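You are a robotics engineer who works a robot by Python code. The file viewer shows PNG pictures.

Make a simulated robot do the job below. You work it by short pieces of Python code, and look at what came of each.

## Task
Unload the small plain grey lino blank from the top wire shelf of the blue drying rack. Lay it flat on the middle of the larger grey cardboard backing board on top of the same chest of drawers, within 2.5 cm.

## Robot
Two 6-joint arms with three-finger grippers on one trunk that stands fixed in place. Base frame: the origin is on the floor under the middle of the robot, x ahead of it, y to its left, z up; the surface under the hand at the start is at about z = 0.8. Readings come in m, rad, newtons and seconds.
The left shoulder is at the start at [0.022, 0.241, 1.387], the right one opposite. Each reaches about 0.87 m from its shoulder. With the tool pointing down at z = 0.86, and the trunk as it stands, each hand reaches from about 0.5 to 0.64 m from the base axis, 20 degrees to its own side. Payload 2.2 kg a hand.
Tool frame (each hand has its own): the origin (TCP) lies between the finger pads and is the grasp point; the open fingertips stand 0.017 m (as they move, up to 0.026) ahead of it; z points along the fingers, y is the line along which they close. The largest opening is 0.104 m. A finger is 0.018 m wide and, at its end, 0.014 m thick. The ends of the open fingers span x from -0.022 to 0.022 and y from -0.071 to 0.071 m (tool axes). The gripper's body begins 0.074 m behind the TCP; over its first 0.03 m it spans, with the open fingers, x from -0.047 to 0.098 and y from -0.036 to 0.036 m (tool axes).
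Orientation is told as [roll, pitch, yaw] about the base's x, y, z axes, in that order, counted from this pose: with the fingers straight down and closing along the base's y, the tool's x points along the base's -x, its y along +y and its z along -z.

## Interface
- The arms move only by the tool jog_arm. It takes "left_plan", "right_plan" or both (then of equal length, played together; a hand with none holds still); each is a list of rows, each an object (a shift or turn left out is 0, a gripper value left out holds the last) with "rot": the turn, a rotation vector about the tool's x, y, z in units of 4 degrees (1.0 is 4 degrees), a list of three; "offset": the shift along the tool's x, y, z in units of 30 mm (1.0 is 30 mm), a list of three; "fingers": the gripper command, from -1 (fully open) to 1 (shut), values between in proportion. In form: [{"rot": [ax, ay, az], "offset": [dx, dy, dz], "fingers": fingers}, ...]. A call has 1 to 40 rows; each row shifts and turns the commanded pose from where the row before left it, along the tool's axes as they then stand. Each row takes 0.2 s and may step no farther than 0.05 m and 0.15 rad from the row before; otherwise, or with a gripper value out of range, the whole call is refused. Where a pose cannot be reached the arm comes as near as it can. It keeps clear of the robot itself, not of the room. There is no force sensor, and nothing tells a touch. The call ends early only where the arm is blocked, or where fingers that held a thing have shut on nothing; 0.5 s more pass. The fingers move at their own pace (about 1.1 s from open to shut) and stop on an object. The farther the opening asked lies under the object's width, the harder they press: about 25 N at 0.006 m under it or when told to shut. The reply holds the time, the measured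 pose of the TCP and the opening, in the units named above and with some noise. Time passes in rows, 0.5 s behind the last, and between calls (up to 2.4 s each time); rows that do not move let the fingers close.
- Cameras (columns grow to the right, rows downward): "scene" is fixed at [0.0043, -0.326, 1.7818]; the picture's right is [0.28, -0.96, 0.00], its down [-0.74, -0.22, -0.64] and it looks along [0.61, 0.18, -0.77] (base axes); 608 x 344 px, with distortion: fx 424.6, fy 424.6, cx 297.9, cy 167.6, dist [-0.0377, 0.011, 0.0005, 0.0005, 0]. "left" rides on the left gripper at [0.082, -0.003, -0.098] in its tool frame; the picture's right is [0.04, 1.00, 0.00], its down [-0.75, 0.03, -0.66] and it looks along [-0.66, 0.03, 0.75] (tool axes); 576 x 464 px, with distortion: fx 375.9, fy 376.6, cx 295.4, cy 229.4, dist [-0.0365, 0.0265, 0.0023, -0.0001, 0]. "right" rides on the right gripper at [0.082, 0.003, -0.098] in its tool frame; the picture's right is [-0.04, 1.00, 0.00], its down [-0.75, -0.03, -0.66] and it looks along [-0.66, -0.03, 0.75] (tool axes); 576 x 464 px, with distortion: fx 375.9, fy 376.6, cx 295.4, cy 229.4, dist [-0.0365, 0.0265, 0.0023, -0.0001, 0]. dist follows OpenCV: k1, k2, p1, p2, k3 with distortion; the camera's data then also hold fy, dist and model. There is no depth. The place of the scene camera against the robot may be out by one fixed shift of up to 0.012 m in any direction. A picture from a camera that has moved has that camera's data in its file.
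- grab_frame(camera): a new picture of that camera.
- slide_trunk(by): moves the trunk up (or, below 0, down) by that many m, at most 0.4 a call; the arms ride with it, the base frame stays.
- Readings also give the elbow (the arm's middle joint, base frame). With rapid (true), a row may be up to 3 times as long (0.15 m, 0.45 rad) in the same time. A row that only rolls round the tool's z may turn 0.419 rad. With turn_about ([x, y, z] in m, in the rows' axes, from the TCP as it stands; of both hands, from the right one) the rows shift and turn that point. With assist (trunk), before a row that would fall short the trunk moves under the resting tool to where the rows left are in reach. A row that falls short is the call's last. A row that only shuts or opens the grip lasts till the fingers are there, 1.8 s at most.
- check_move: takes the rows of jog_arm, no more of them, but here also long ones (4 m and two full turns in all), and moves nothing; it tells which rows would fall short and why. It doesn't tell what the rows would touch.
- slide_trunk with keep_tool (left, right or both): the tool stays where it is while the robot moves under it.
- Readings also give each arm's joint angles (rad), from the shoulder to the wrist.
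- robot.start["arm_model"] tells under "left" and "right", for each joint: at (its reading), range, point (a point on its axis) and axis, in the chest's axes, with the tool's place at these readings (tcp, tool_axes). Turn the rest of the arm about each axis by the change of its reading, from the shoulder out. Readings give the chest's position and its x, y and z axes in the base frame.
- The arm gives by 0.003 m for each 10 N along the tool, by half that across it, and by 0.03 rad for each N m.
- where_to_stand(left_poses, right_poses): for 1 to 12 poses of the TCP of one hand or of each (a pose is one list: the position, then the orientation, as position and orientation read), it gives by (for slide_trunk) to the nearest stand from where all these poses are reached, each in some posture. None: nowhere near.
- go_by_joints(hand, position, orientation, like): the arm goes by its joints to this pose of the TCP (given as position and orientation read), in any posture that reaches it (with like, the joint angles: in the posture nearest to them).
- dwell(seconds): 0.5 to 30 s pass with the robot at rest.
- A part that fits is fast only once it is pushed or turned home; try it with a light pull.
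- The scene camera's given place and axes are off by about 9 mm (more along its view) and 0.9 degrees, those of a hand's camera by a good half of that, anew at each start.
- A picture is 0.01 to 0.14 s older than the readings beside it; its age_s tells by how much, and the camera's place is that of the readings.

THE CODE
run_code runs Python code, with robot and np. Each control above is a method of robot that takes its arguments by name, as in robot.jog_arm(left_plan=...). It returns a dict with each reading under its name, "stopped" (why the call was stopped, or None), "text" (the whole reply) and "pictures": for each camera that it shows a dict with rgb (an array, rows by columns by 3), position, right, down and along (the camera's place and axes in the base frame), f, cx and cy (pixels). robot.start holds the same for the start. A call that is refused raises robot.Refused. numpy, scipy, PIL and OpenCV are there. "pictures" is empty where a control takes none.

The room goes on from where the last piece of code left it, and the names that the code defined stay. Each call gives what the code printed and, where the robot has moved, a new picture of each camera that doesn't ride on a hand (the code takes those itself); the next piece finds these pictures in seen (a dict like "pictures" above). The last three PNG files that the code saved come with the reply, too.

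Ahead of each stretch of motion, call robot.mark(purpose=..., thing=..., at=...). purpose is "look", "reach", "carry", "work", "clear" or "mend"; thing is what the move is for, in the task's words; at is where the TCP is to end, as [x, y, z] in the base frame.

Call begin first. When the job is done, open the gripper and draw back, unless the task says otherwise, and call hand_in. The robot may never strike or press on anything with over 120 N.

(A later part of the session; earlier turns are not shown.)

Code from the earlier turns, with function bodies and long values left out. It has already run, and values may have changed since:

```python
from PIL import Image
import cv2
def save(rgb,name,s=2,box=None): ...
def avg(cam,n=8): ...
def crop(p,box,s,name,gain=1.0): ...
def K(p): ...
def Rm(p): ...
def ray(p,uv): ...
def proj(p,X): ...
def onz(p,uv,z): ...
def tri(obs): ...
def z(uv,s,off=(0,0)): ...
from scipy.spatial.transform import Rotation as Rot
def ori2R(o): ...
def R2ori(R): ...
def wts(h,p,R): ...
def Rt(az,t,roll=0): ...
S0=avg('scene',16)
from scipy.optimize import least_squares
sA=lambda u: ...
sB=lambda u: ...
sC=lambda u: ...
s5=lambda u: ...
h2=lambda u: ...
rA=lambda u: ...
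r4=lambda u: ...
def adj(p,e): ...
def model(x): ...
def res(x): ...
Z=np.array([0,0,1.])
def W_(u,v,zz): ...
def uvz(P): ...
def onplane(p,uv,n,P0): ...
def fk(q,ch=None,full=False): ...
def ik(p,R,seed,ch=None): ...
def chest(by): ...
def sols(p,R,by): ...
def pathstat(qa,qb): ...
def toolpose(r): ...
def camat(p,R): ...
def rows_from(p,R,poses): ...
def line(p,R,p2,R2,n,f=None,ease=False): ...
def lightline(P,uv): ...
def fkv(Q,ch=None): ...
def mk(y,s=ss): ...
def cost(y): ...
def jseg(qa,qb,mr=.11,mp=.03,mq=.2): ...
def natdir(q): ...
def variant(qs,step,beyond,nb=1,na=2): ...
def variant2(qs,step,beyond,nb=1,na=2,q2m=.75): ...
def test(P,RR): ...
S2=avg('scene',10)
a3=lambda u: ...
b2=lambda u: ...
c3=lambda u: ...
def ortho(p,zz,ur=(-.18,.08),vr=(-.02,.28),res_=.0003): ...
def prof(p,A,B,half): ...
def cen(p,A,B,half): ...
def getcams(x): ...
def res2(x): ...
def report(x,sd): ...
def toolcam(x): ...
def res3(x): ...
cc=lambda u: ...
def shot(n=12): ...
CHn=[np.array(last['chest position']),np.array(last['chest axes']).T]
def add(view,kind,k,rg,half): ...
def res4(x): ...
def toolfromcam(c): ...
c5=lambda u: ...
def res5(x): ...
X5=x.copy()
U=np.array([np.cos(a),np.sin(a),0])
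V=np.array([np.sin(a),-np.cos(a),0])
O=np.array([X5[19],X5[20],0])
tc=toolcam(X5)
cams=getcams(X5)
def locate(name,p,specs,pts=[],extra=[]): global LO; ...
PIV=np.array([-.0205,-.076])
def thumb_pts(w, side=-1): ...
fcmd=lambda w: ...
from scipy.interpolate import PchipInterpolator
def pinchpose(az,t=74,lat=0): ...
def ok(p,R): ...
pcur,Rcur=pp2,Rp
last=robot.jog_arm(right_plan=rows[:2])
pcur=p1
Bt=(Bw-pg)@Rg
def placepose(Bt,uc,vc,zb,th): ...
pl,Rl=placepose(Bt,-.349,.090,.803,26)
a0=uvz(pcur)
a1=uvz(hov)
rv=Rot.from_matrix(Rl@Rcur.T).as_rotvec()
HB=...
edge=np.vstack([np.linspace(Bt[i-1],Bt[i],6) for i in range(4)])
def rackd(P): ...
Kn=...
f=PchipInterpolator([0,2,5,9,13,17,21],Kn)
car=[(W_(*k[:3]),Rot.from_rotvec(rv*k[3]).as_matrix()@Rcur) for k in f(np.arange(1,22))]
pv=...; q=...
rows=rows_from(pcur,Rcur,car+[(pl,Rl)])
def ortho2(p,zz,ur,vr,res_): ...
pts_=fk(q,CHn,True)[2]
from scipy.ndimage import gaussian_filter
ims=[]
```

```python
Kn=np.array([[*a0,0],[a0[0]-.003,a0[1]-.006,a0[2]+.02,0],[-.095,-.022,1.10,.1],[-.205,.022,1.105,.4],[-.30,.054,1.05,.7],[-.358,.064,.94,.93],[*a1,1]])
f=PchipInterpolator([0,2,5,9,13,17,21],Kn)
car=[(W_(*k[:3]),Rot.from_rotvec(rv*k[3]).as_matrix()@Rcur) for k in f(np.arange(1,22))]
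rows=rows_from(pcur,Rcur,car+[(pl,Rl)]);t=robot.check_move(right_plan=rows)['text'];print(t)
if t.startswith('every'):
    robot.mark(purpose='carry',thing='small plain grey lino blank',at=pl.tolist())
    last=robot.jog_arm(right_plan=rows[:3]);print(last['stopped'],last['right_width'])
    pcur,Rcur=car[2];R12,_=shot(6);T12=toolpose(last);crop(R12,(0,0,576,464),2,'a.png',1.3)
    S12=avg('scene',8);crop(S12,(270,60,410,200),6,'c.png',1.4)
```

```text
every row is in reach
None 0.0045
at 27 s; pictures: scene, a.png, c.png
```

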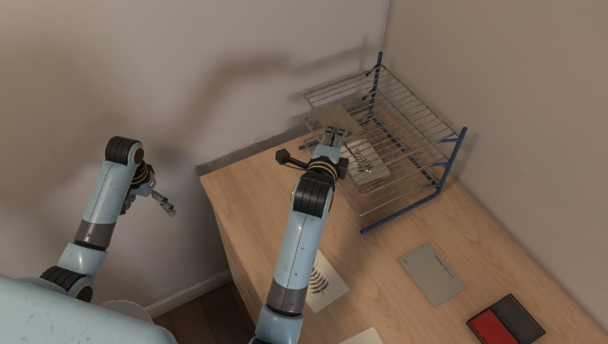

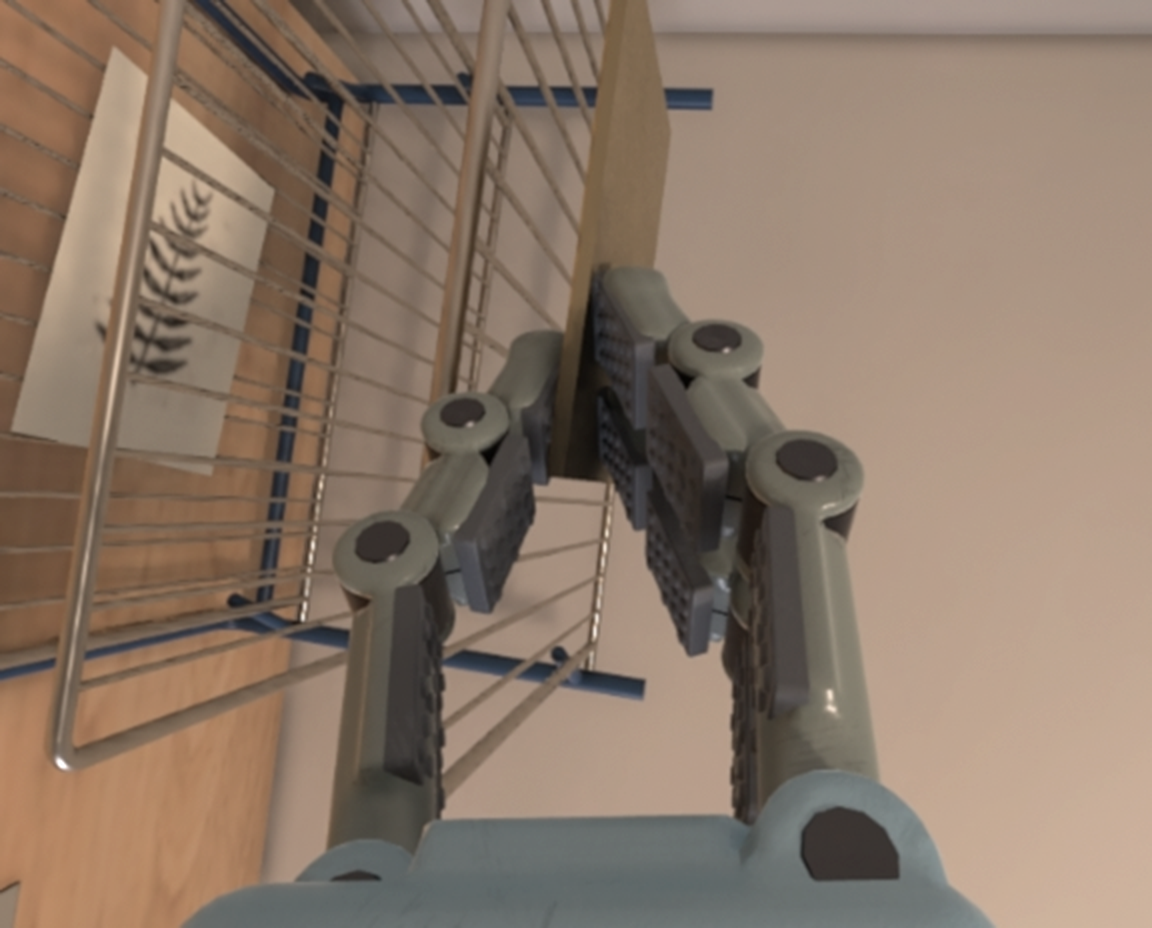

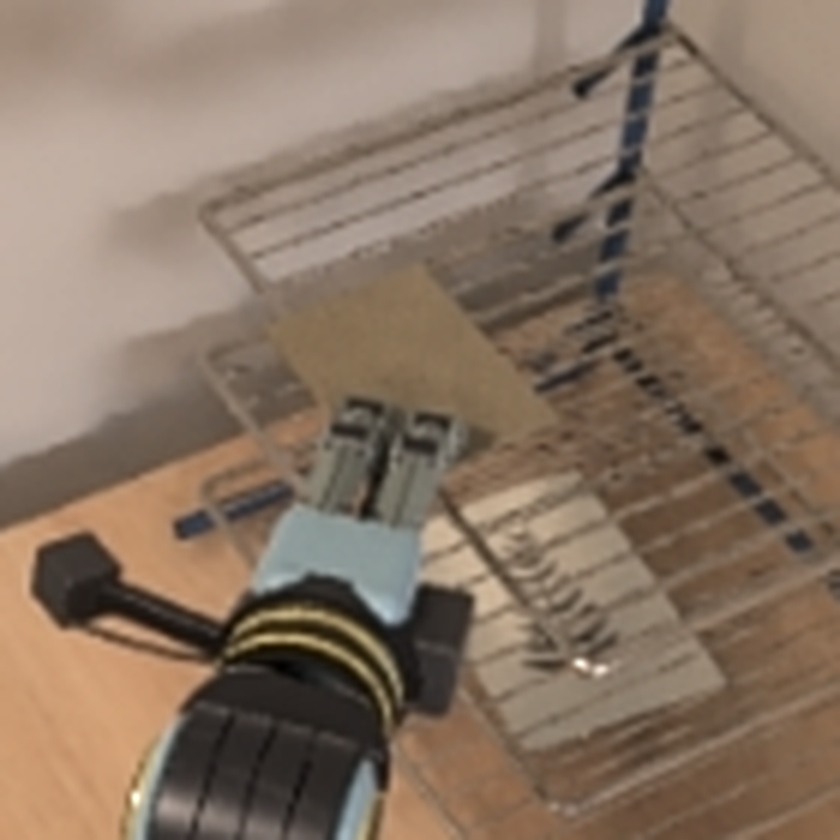

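```python
last=robot.jog_arm(right_plan=rows[3:-1]);print(last['stopped'],last['right_width'],last['right_joint angles'])
pcur,Rcur=car[-1];R13,_=shot();T13=toolpose(last);crop(R13,(0,0,576,464),2,'a.png',1.3);print(uvz(T13[0]),uvz(pcur),Rot.from_matrix(T13[1]@Rcur.T).as_rotvec())
S13=avg('scene',8);crop(S13,(360,214,520,344),6,'c.png',1.4)
nb=np.cross(Bt[2]-Bt[1],Bt[1]-Bt[0]);nb/=np.linalg.norm(nb);print(nb,proj(tc,Bt+nb*.0033)*2+1)
```

```text
None 0.0045 [-0.211, 0.972, 0.0, 1.616, 1.216, -0.339, 1.646]
[-0.3913  0.064   0.8714] [-0.3923  0.0632  0.8716] [ 0.0008 -0.0002  0.0023]
[-0.0019  0.9718 -0.2358] [[557.6407 476.4734]
 [630.2685 -47.8545]
 [667.5878 139.1199]
 [621.1241 486.1987]]
at 31 s; pictures: scene, a.png, c.png
```

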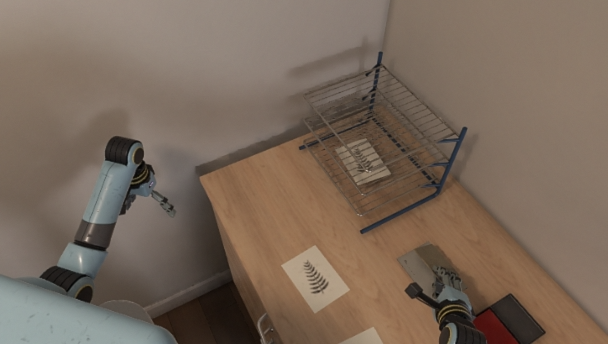

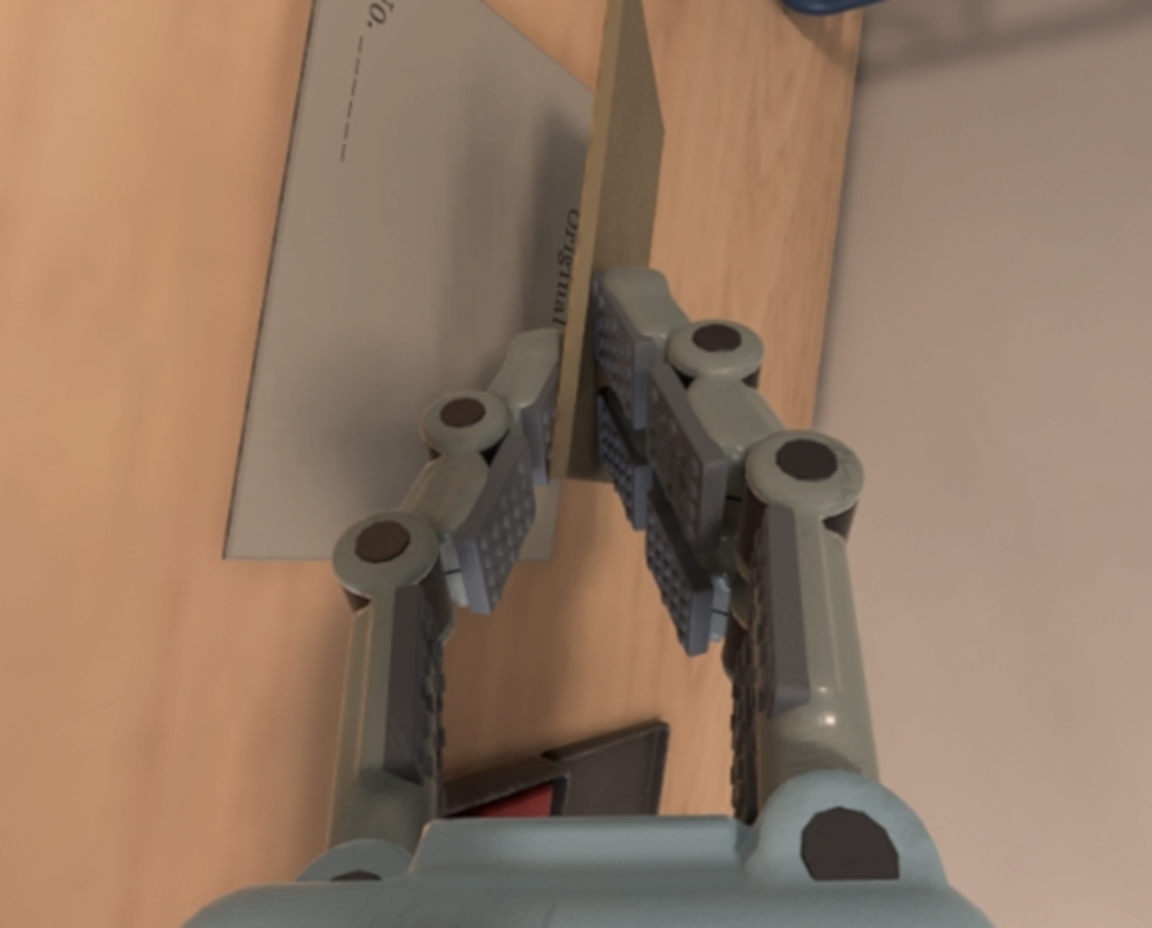

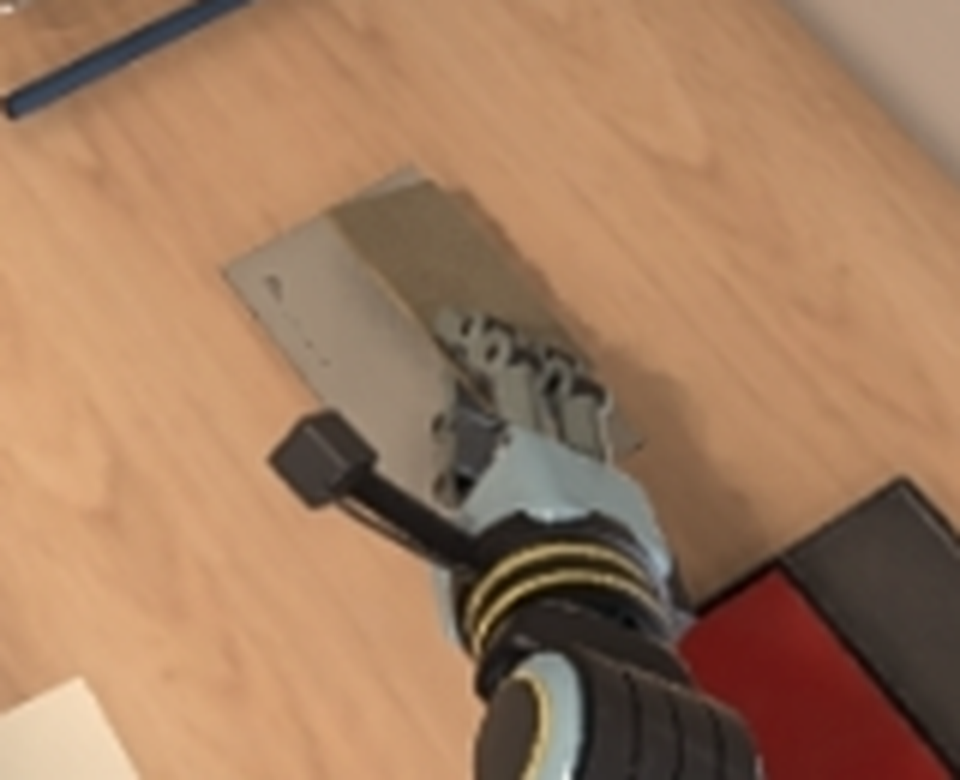

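```python
c13=adj(R13,X5[6:12]);cams['R13']=c13
def fb(e):
    c=adj(c13,e);r=[]
    for P,uv in((W_(-.4238,.0372,.803),(226,558)),(W_(-.4238,.141,.803),(550,561))):r+=list((proj(c,P)[0]-h2(uv))/.7)
    for P0,D,uv in((W_(0,.0372,.803),U,(316,4)),(W_(-.2766,0,.803),V,(484,2)),(W_(-.2766,0,.803),V,(590,90))):
        o,d=ray(c,h2(uv));n=np.cross(P0-o,D);r.append(d@n/np.linalg.norm(n)*376/.7)
    return np.r_[r,e[:3]/.003,e[3:]/.003]
s=least_squares(fb,np.zeros(6),x_scale=.001);print(s.x,np.round(s.fun,1));pt13,Rt13=toolfromcam(adj(c13,s.x));print(uvz(pt13))
def mv(e):c0=np.array([0,0,.02]);return (Bt-c0)@Rot.from_rotvec(e[3:]).as_matrix().T+c0+e[:3]
def fi(e):
    T=mv(e)+nb*.0033;r=list((proj(tc,T[0])[0]-h2((565,477)))/.6)+list((proj(tc,T[2])[0]-h2((664,131)))/.6)
    for i,j,uv in((0,1,(623,4)),(1,2,(641,3)),(2,3,(651,262)),(0,3,(606,483))):
        o,d=ray(tc,h2(uv));n=np.cross(T[i]-o,T[j]-T[i]);r.append(d@n/np.linalg.norm(n)*376/.7)
    return np.r_[r,e[:3]/.0015,e[3:]/.03]
s=least_squares(fi,np.zeros(6),x_scale=.001);print(s.x,np.round(s.fun,1));Bt2=mv(s.x);print(Bt2);print(uvz(pt13+Bt2@Rt13.T))
pl,Rl=placepose(Bt2,-.3495,.090,.8035,26);print(uvz(pl),Rot.from_matrix(Rl@Rt13.T).as_rotvec())
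def padpt(w,s,x_):
    tip=np.array([0,.020]);b=np.array([-.0066,-.003]);d=(b-tip)/np.linalg.norm(b-tip);p=tip+d*s-PIV;an=np.radians(34.5)*w/.104
    return np.array([x_,p[0]*np.cos(an)-p[1]*np.sin(an)+PIV[0],p[0]*np.sin(an)+p[1]*np.cos(an)+PIV[1]])
print('pad at corner',padpt(.005,.0225,-.005),'tip w40',padpt(.0405,0,0))
Rend=Rt(3,40,95);rve=Rot.from_matrix(Rend@Rl.T).as_rotvec()
rel=[];q=np.array(last['right_joint angles'])
for w,sg,fr in[(.014,.0225,0.0),(.021,.022,.17),(.028,.021,.36),(.034,.017,.55),(.040,.012,.72),(.046,.007,.87),(.050,.003,.96),(.050,0,1)]:
    R=Rot.from_rotvec(rve*fr).as_matrix()@Rl;c=R@padpt(w,sg,-.005*(1-fr));low=(thumb_pts(w)@R.T)[:,2].min()
    h=c[2]-low+.003
    if sg>.02:h=max(h,.074*np.sin(np.radians(26))-.003)
    C_=W_(-.3495-.0497,.127-np.sqrt(.074**2-h**2),.803+h);p=C_-c;rel.append((p,R,fcmd(w)))
    q,e=ik(p,R,q,CHn);dd=R@(padpt(w,.02,0)-padpt(w,0,0))
    th=np.arcsin(h/.074);nn=Z*np.cos(th)+V*np.sin(th);upc=((p+thumb_pts(w,1)@R.T-C_)@nn).min()-.0033
    print(w,sg,uvz(p),'h %.4f beta %.0f low %.4f upper %.4f body %.3f'%(h,np.degrees(np.arcsin(dd[2]/.02)),p[2]+low-.803,upc,(p+HB@R.T)[:,2].min()),np.round(q,2))
```

```text
[ 0.0009 -0.0002 -0.0007  0.0003 -0.0003  0.0009] [ 0.2  0.  -0.6  0.2 -0.1  0.1  0.3  0.3 -0.1 -0.2  0.1 -0.1  0.3]
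[-0.3913  0.0635  0.8728]
[ 0.0011  0.001  -0.0011  0.0185  0.0122 -0.0043] [ 0.1  0.4  0.8  0.6  0.3  0.  -0.9  1.1  0.7  0.7 -0.7  0.6  0.4 -0.1]
[[-0.0044 -0.0077 -0.0028]
 [ 0.0671  0.0073  0.0644]
 [ 0.0157  0.0189  0.1167]
 [-0.0558  0.0039  0.0494]]
[[-0.3977  0.0604  0.8667]
 [-0.2984  0.0582  0.8657]
 [-0.2972  0.1245  0.8322]
 [-0.3965  0.1266  0.8332]]
[-0.3929  0.0635  0.8422] [-0.0031 -0.0174 -0.0218]
pad at corner [-0.005  -0.0084 -0.0012] tip w40 [ 0.     -0.0229  0.0221]
0.014 0.0225 [-0.3933  0.0634  0.8435] h 0.0294 beta 20 low 0.0092 upper 0.0102 body 0.837 [-0.18  0.88  0.    1.55  1.25 -0.32  1.51]
0.021 0.022 [-0.3929  0.0652  0.8456] h 0.0294 beta 25 low 0.0077 upper 0.0156 body 0.846 [-0.16  0.9   0.    1.56  1.15 -0.4   1.59]
0.028 0.021 [-0.3924  0.067   0.8478] h 0.0294 beta 31 low 0.0066 upper 0.0193 body 0.855 [-0.13  0.91  0.    1.57  1.08 -0.5   1.63]
0.034 0.017 [-0.3933  0.0651  0.8464] h 0.0245 beta 37 low 0.0030 upper 0.0225 body 0.861 [-0.11  0.91  0.    1.59  1.02 -0.59  1.64]
0.04 0.012 [-0.3941  0.064   0.8481] h 0.0216 beta 42 low 0.0030 upper 0.0268 body 0.869 [-0.09  0.91  0.    1.6   0.97 -0.67  1.65]
0.046 0.007 [-0.3942  0.0631  0.8494] h 0.0178 beta 47 low 0.0030 upper 0.0317 body 0.876 [-0.07  0.91  0.    1.61  0.94 -0.76  1.65]
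0.05 0.003 [-0.3942  0.0623  0.85  ] h 0.0144 beta 50 low 0.0030 upper 0.0355 body 0.880 [-0.05  0.9   0.    1.62  0.92 -0.81  1.64]
0.05 0 [-0.3953  0.0608  0.8498] h 0.0119 beta 51 low 0.0030 upper 0.0364 body 0.881 [-0.05  0.9   0.    1.62  0.91 -0.82  1.64]
at 31 s; pictures: none, as the robot has not moved
```

```python
pcur,Rcur=(pt13*2+T13[0])/3,Rt13
rows=rows_from(pcur,Rcur,line(pcur,Rcur,pl,Rl,5,ease=True))+[{'fingers':fcmd(.014)}]
t=robot.check_move(right_plan=rows+rows_from(pl,Rl,rel[1:]))['text'];print(t)
if t.startswith('every'):
    robot.mark(purpose='carry',thing='small plain grey lino blank',at=pl.tolist())
    last=robot.jog_arm(right_plan=rows);print(last['stopped'],last['right_width'],last['right_joint angles'])
    pcur,Rcur=pl,Rl;R14,_=shot();T14=toolpose(last);crop(R14,(0,0,576,464),2,'a.png',1.3);print(uvz(T14[0]),uvz(pcur))
    S14=avg('scene',8);crop(S14,(360,214,520,344),6,'c.png',1.4)
```

```text
every row is in reach
None 0.0141 [-0.185, 0.876, 0.0, 1.548, 1.244, -0.318, 1.518]
[-0.3918  0.0635  0.8409] [-0.3929  0.0635  0.8422]
at 32 s; pictures: scene, a.png, c.png
```

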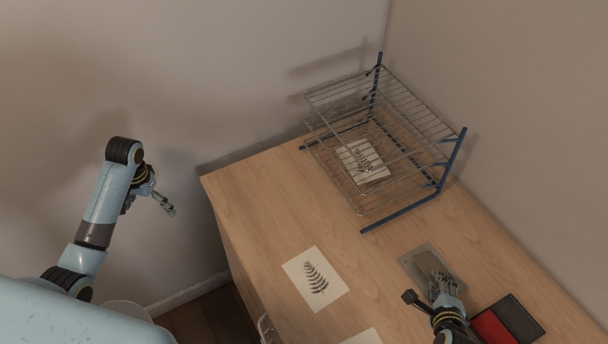

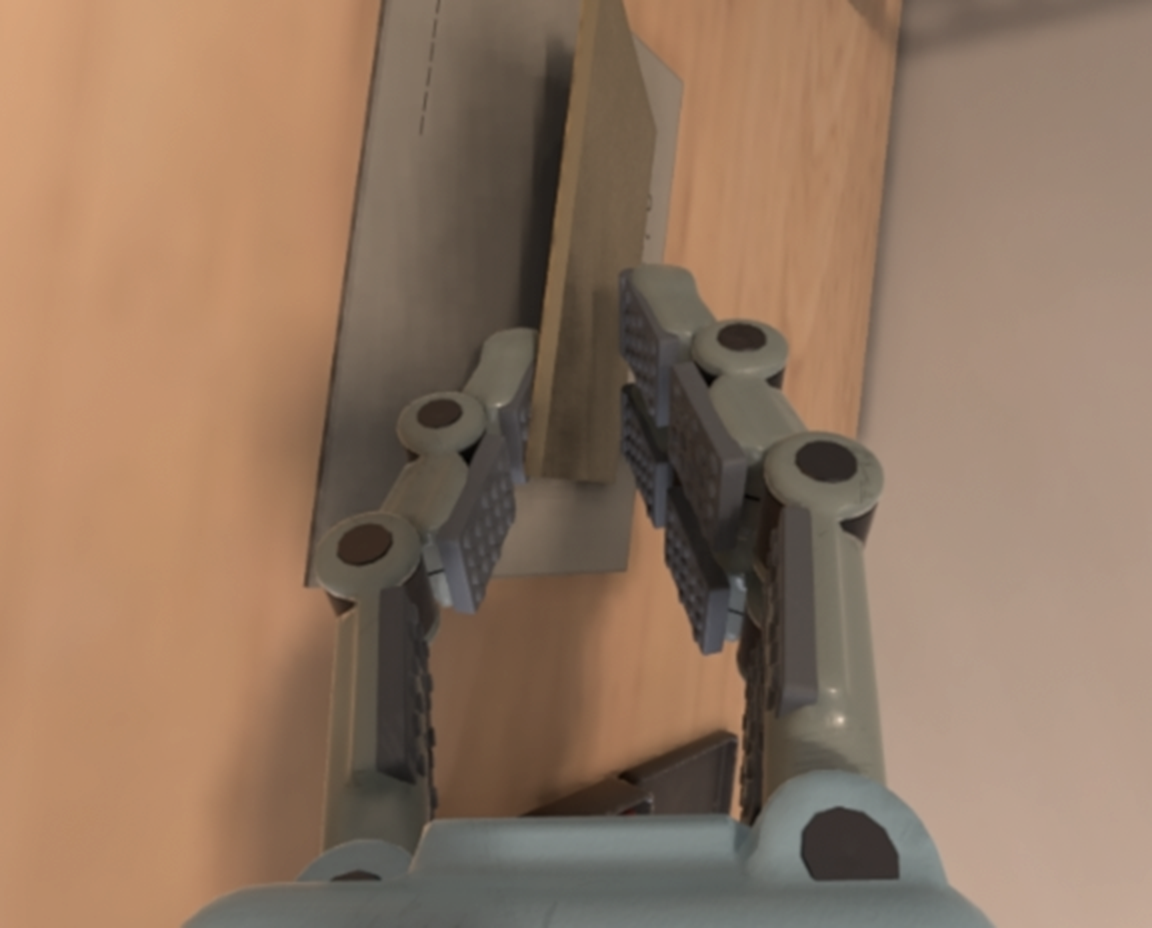

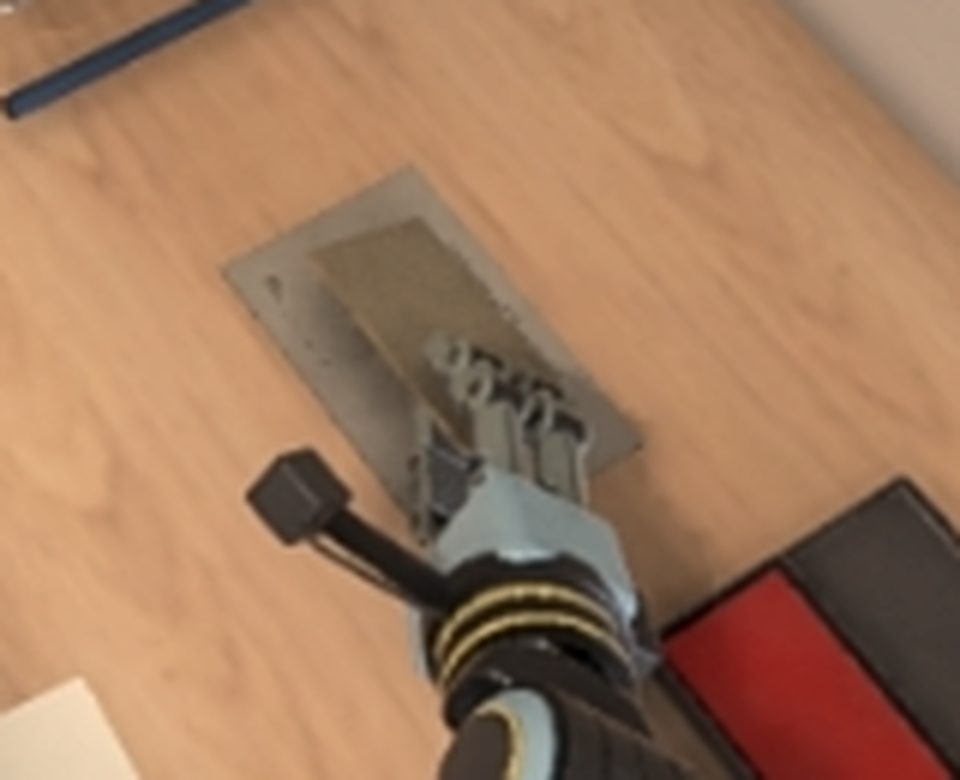

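```python
pe,Re,_=rel[-1];back=-(U+V)/np.sqrt(2)
poses=[(p+Z*.0005,R,f_) for p,R,f_ in rel[1:]]+[(pe+back*b+Z*dz,Re,None) for b,dz in((.003,.0005),(.007,.0005),(.013,.001),(.018,.002))]
robot.mark(purpose='clear',thing='small plain grey lino blank',at=poses[-1][0].tolist())
last=robot.jog_arm(right_plan=rows_from(pcur,Rcur,poses));print(last['stopped'],last['right_width'],last['right_joint angles'])
pcur,Rcur=poses[-1][:2];R15,_=shot();T15=toolpose(last);crop(R15,(0,0,576,464),2,'a.png',1.3);print(uvz(T15[0]),uvz(pcur))
S15=avg('scene',8);crop(S15,(360,214,520,344),6,'c.png',1.4)
```

```text
None 0.0504 [-0.152, 0.979, 0.0, 1.691, 0.916, -0.752, 1.737]
[-0.4078  0.0473  0.8496] [-0.408   0.0481  0.8518]
at 35 s; pictures: scene, a.png, c.png
```

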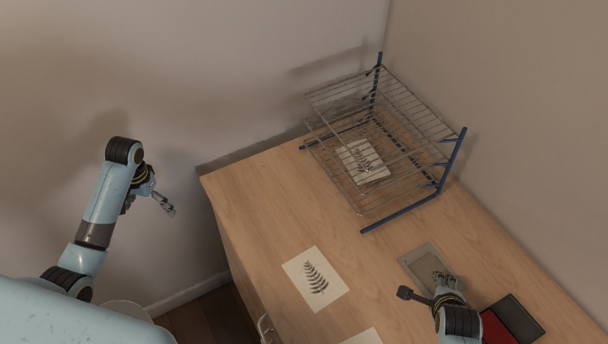

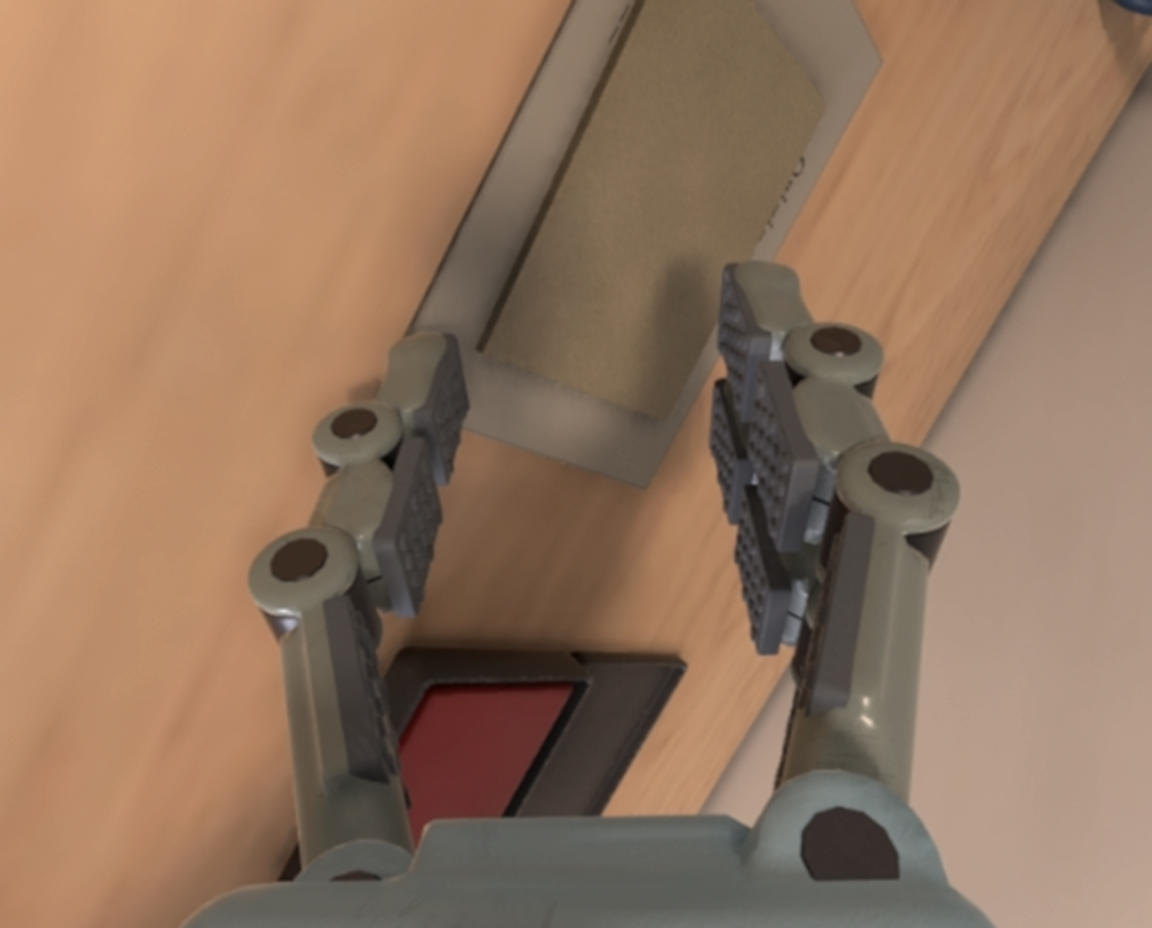

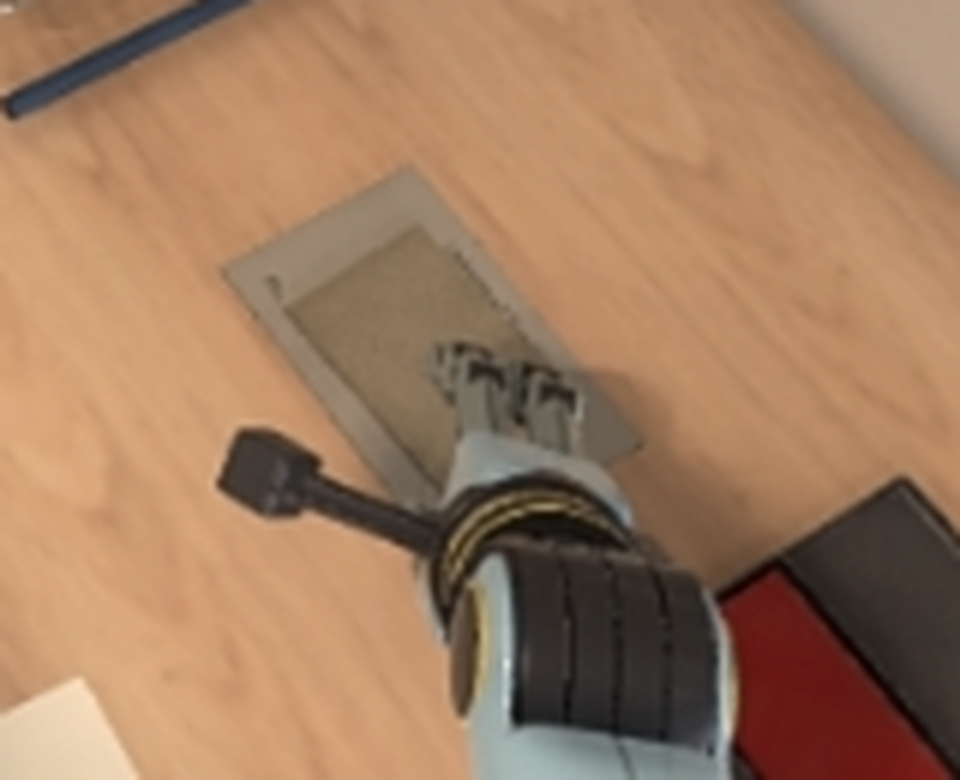

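```python
pf=np.array([.44,-.40,.98]);f=PchipInterpolator([0,2,5,8],[pcur,pcur+[-.004,.012,.036],pcur+[-.022,.075,.102],pf])
poses=[(p,Rcur,None if i<2 else -1) for i,p in enumerate(f(np.arange(1,9)))]
rows=rows_from(pcur,Rcur,poses);t=robot.check_move(right_plan=rows)['text'];print(t)
if t.startswith('every'):
    robot.mark(purpose='clear',thing='small plain grey lino blank',at=pf.tolist())
    last=robot.jog_arm(right_plan=rows);print(last['stopped'],last['right_width'],last['right_position'])
    S16=avg('scene',10);crop(S16,(390,235,475,315),10,'a.png',1.4)
    save(np.clip((S16['rgb'].astype(float)-S2['rgb'])*2+128,0,255).astype(np.uint8),'b.png',2)
c=adj(R15,X5[6:12])
bl=[uvz(onz(c,h2(uv),.8063)) for uv in((485,352),(826,101))];print('blank centre',np.mean(bl,0),'board corners',[uvz(onz(c,h2(uv),.803)) for uv in((882,61),(646,487))])
```

```text
every row is in reach
None 0.1042 [0.4396, -0.3986, 0.9791]
blank centre [-0.3552  0.0872  0.8063] board corners [array([-0.2794,  0.1393,  0.803 ]), array([-0.4248,  0.1404,  0.803 ])]
at 37 s; pictures: scene, a.png, b.png
```

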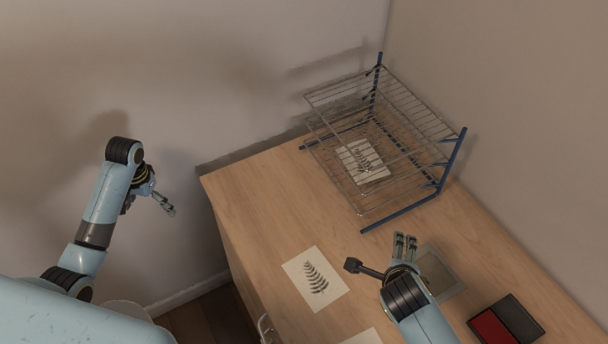

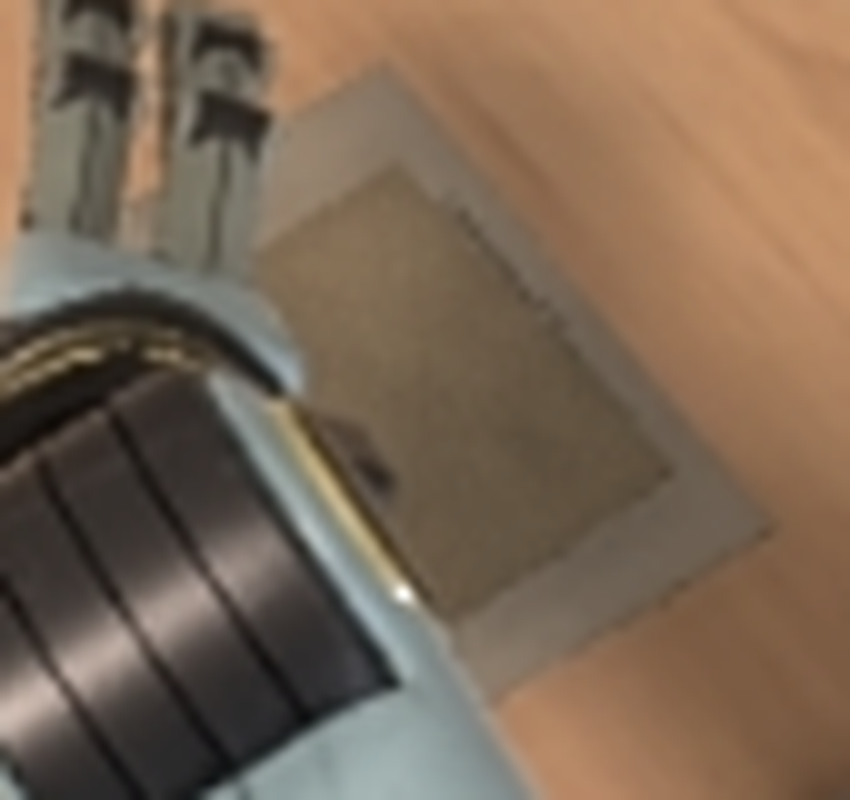

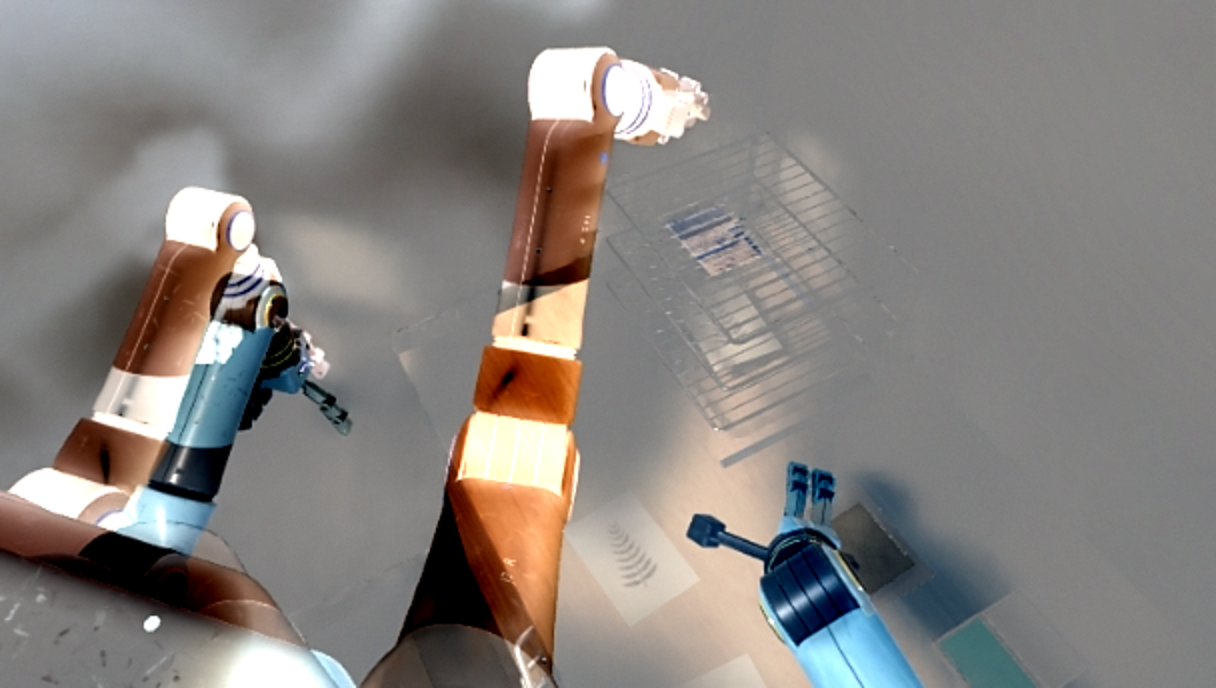

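Request:
hand_in()

```text
Handed in.
```

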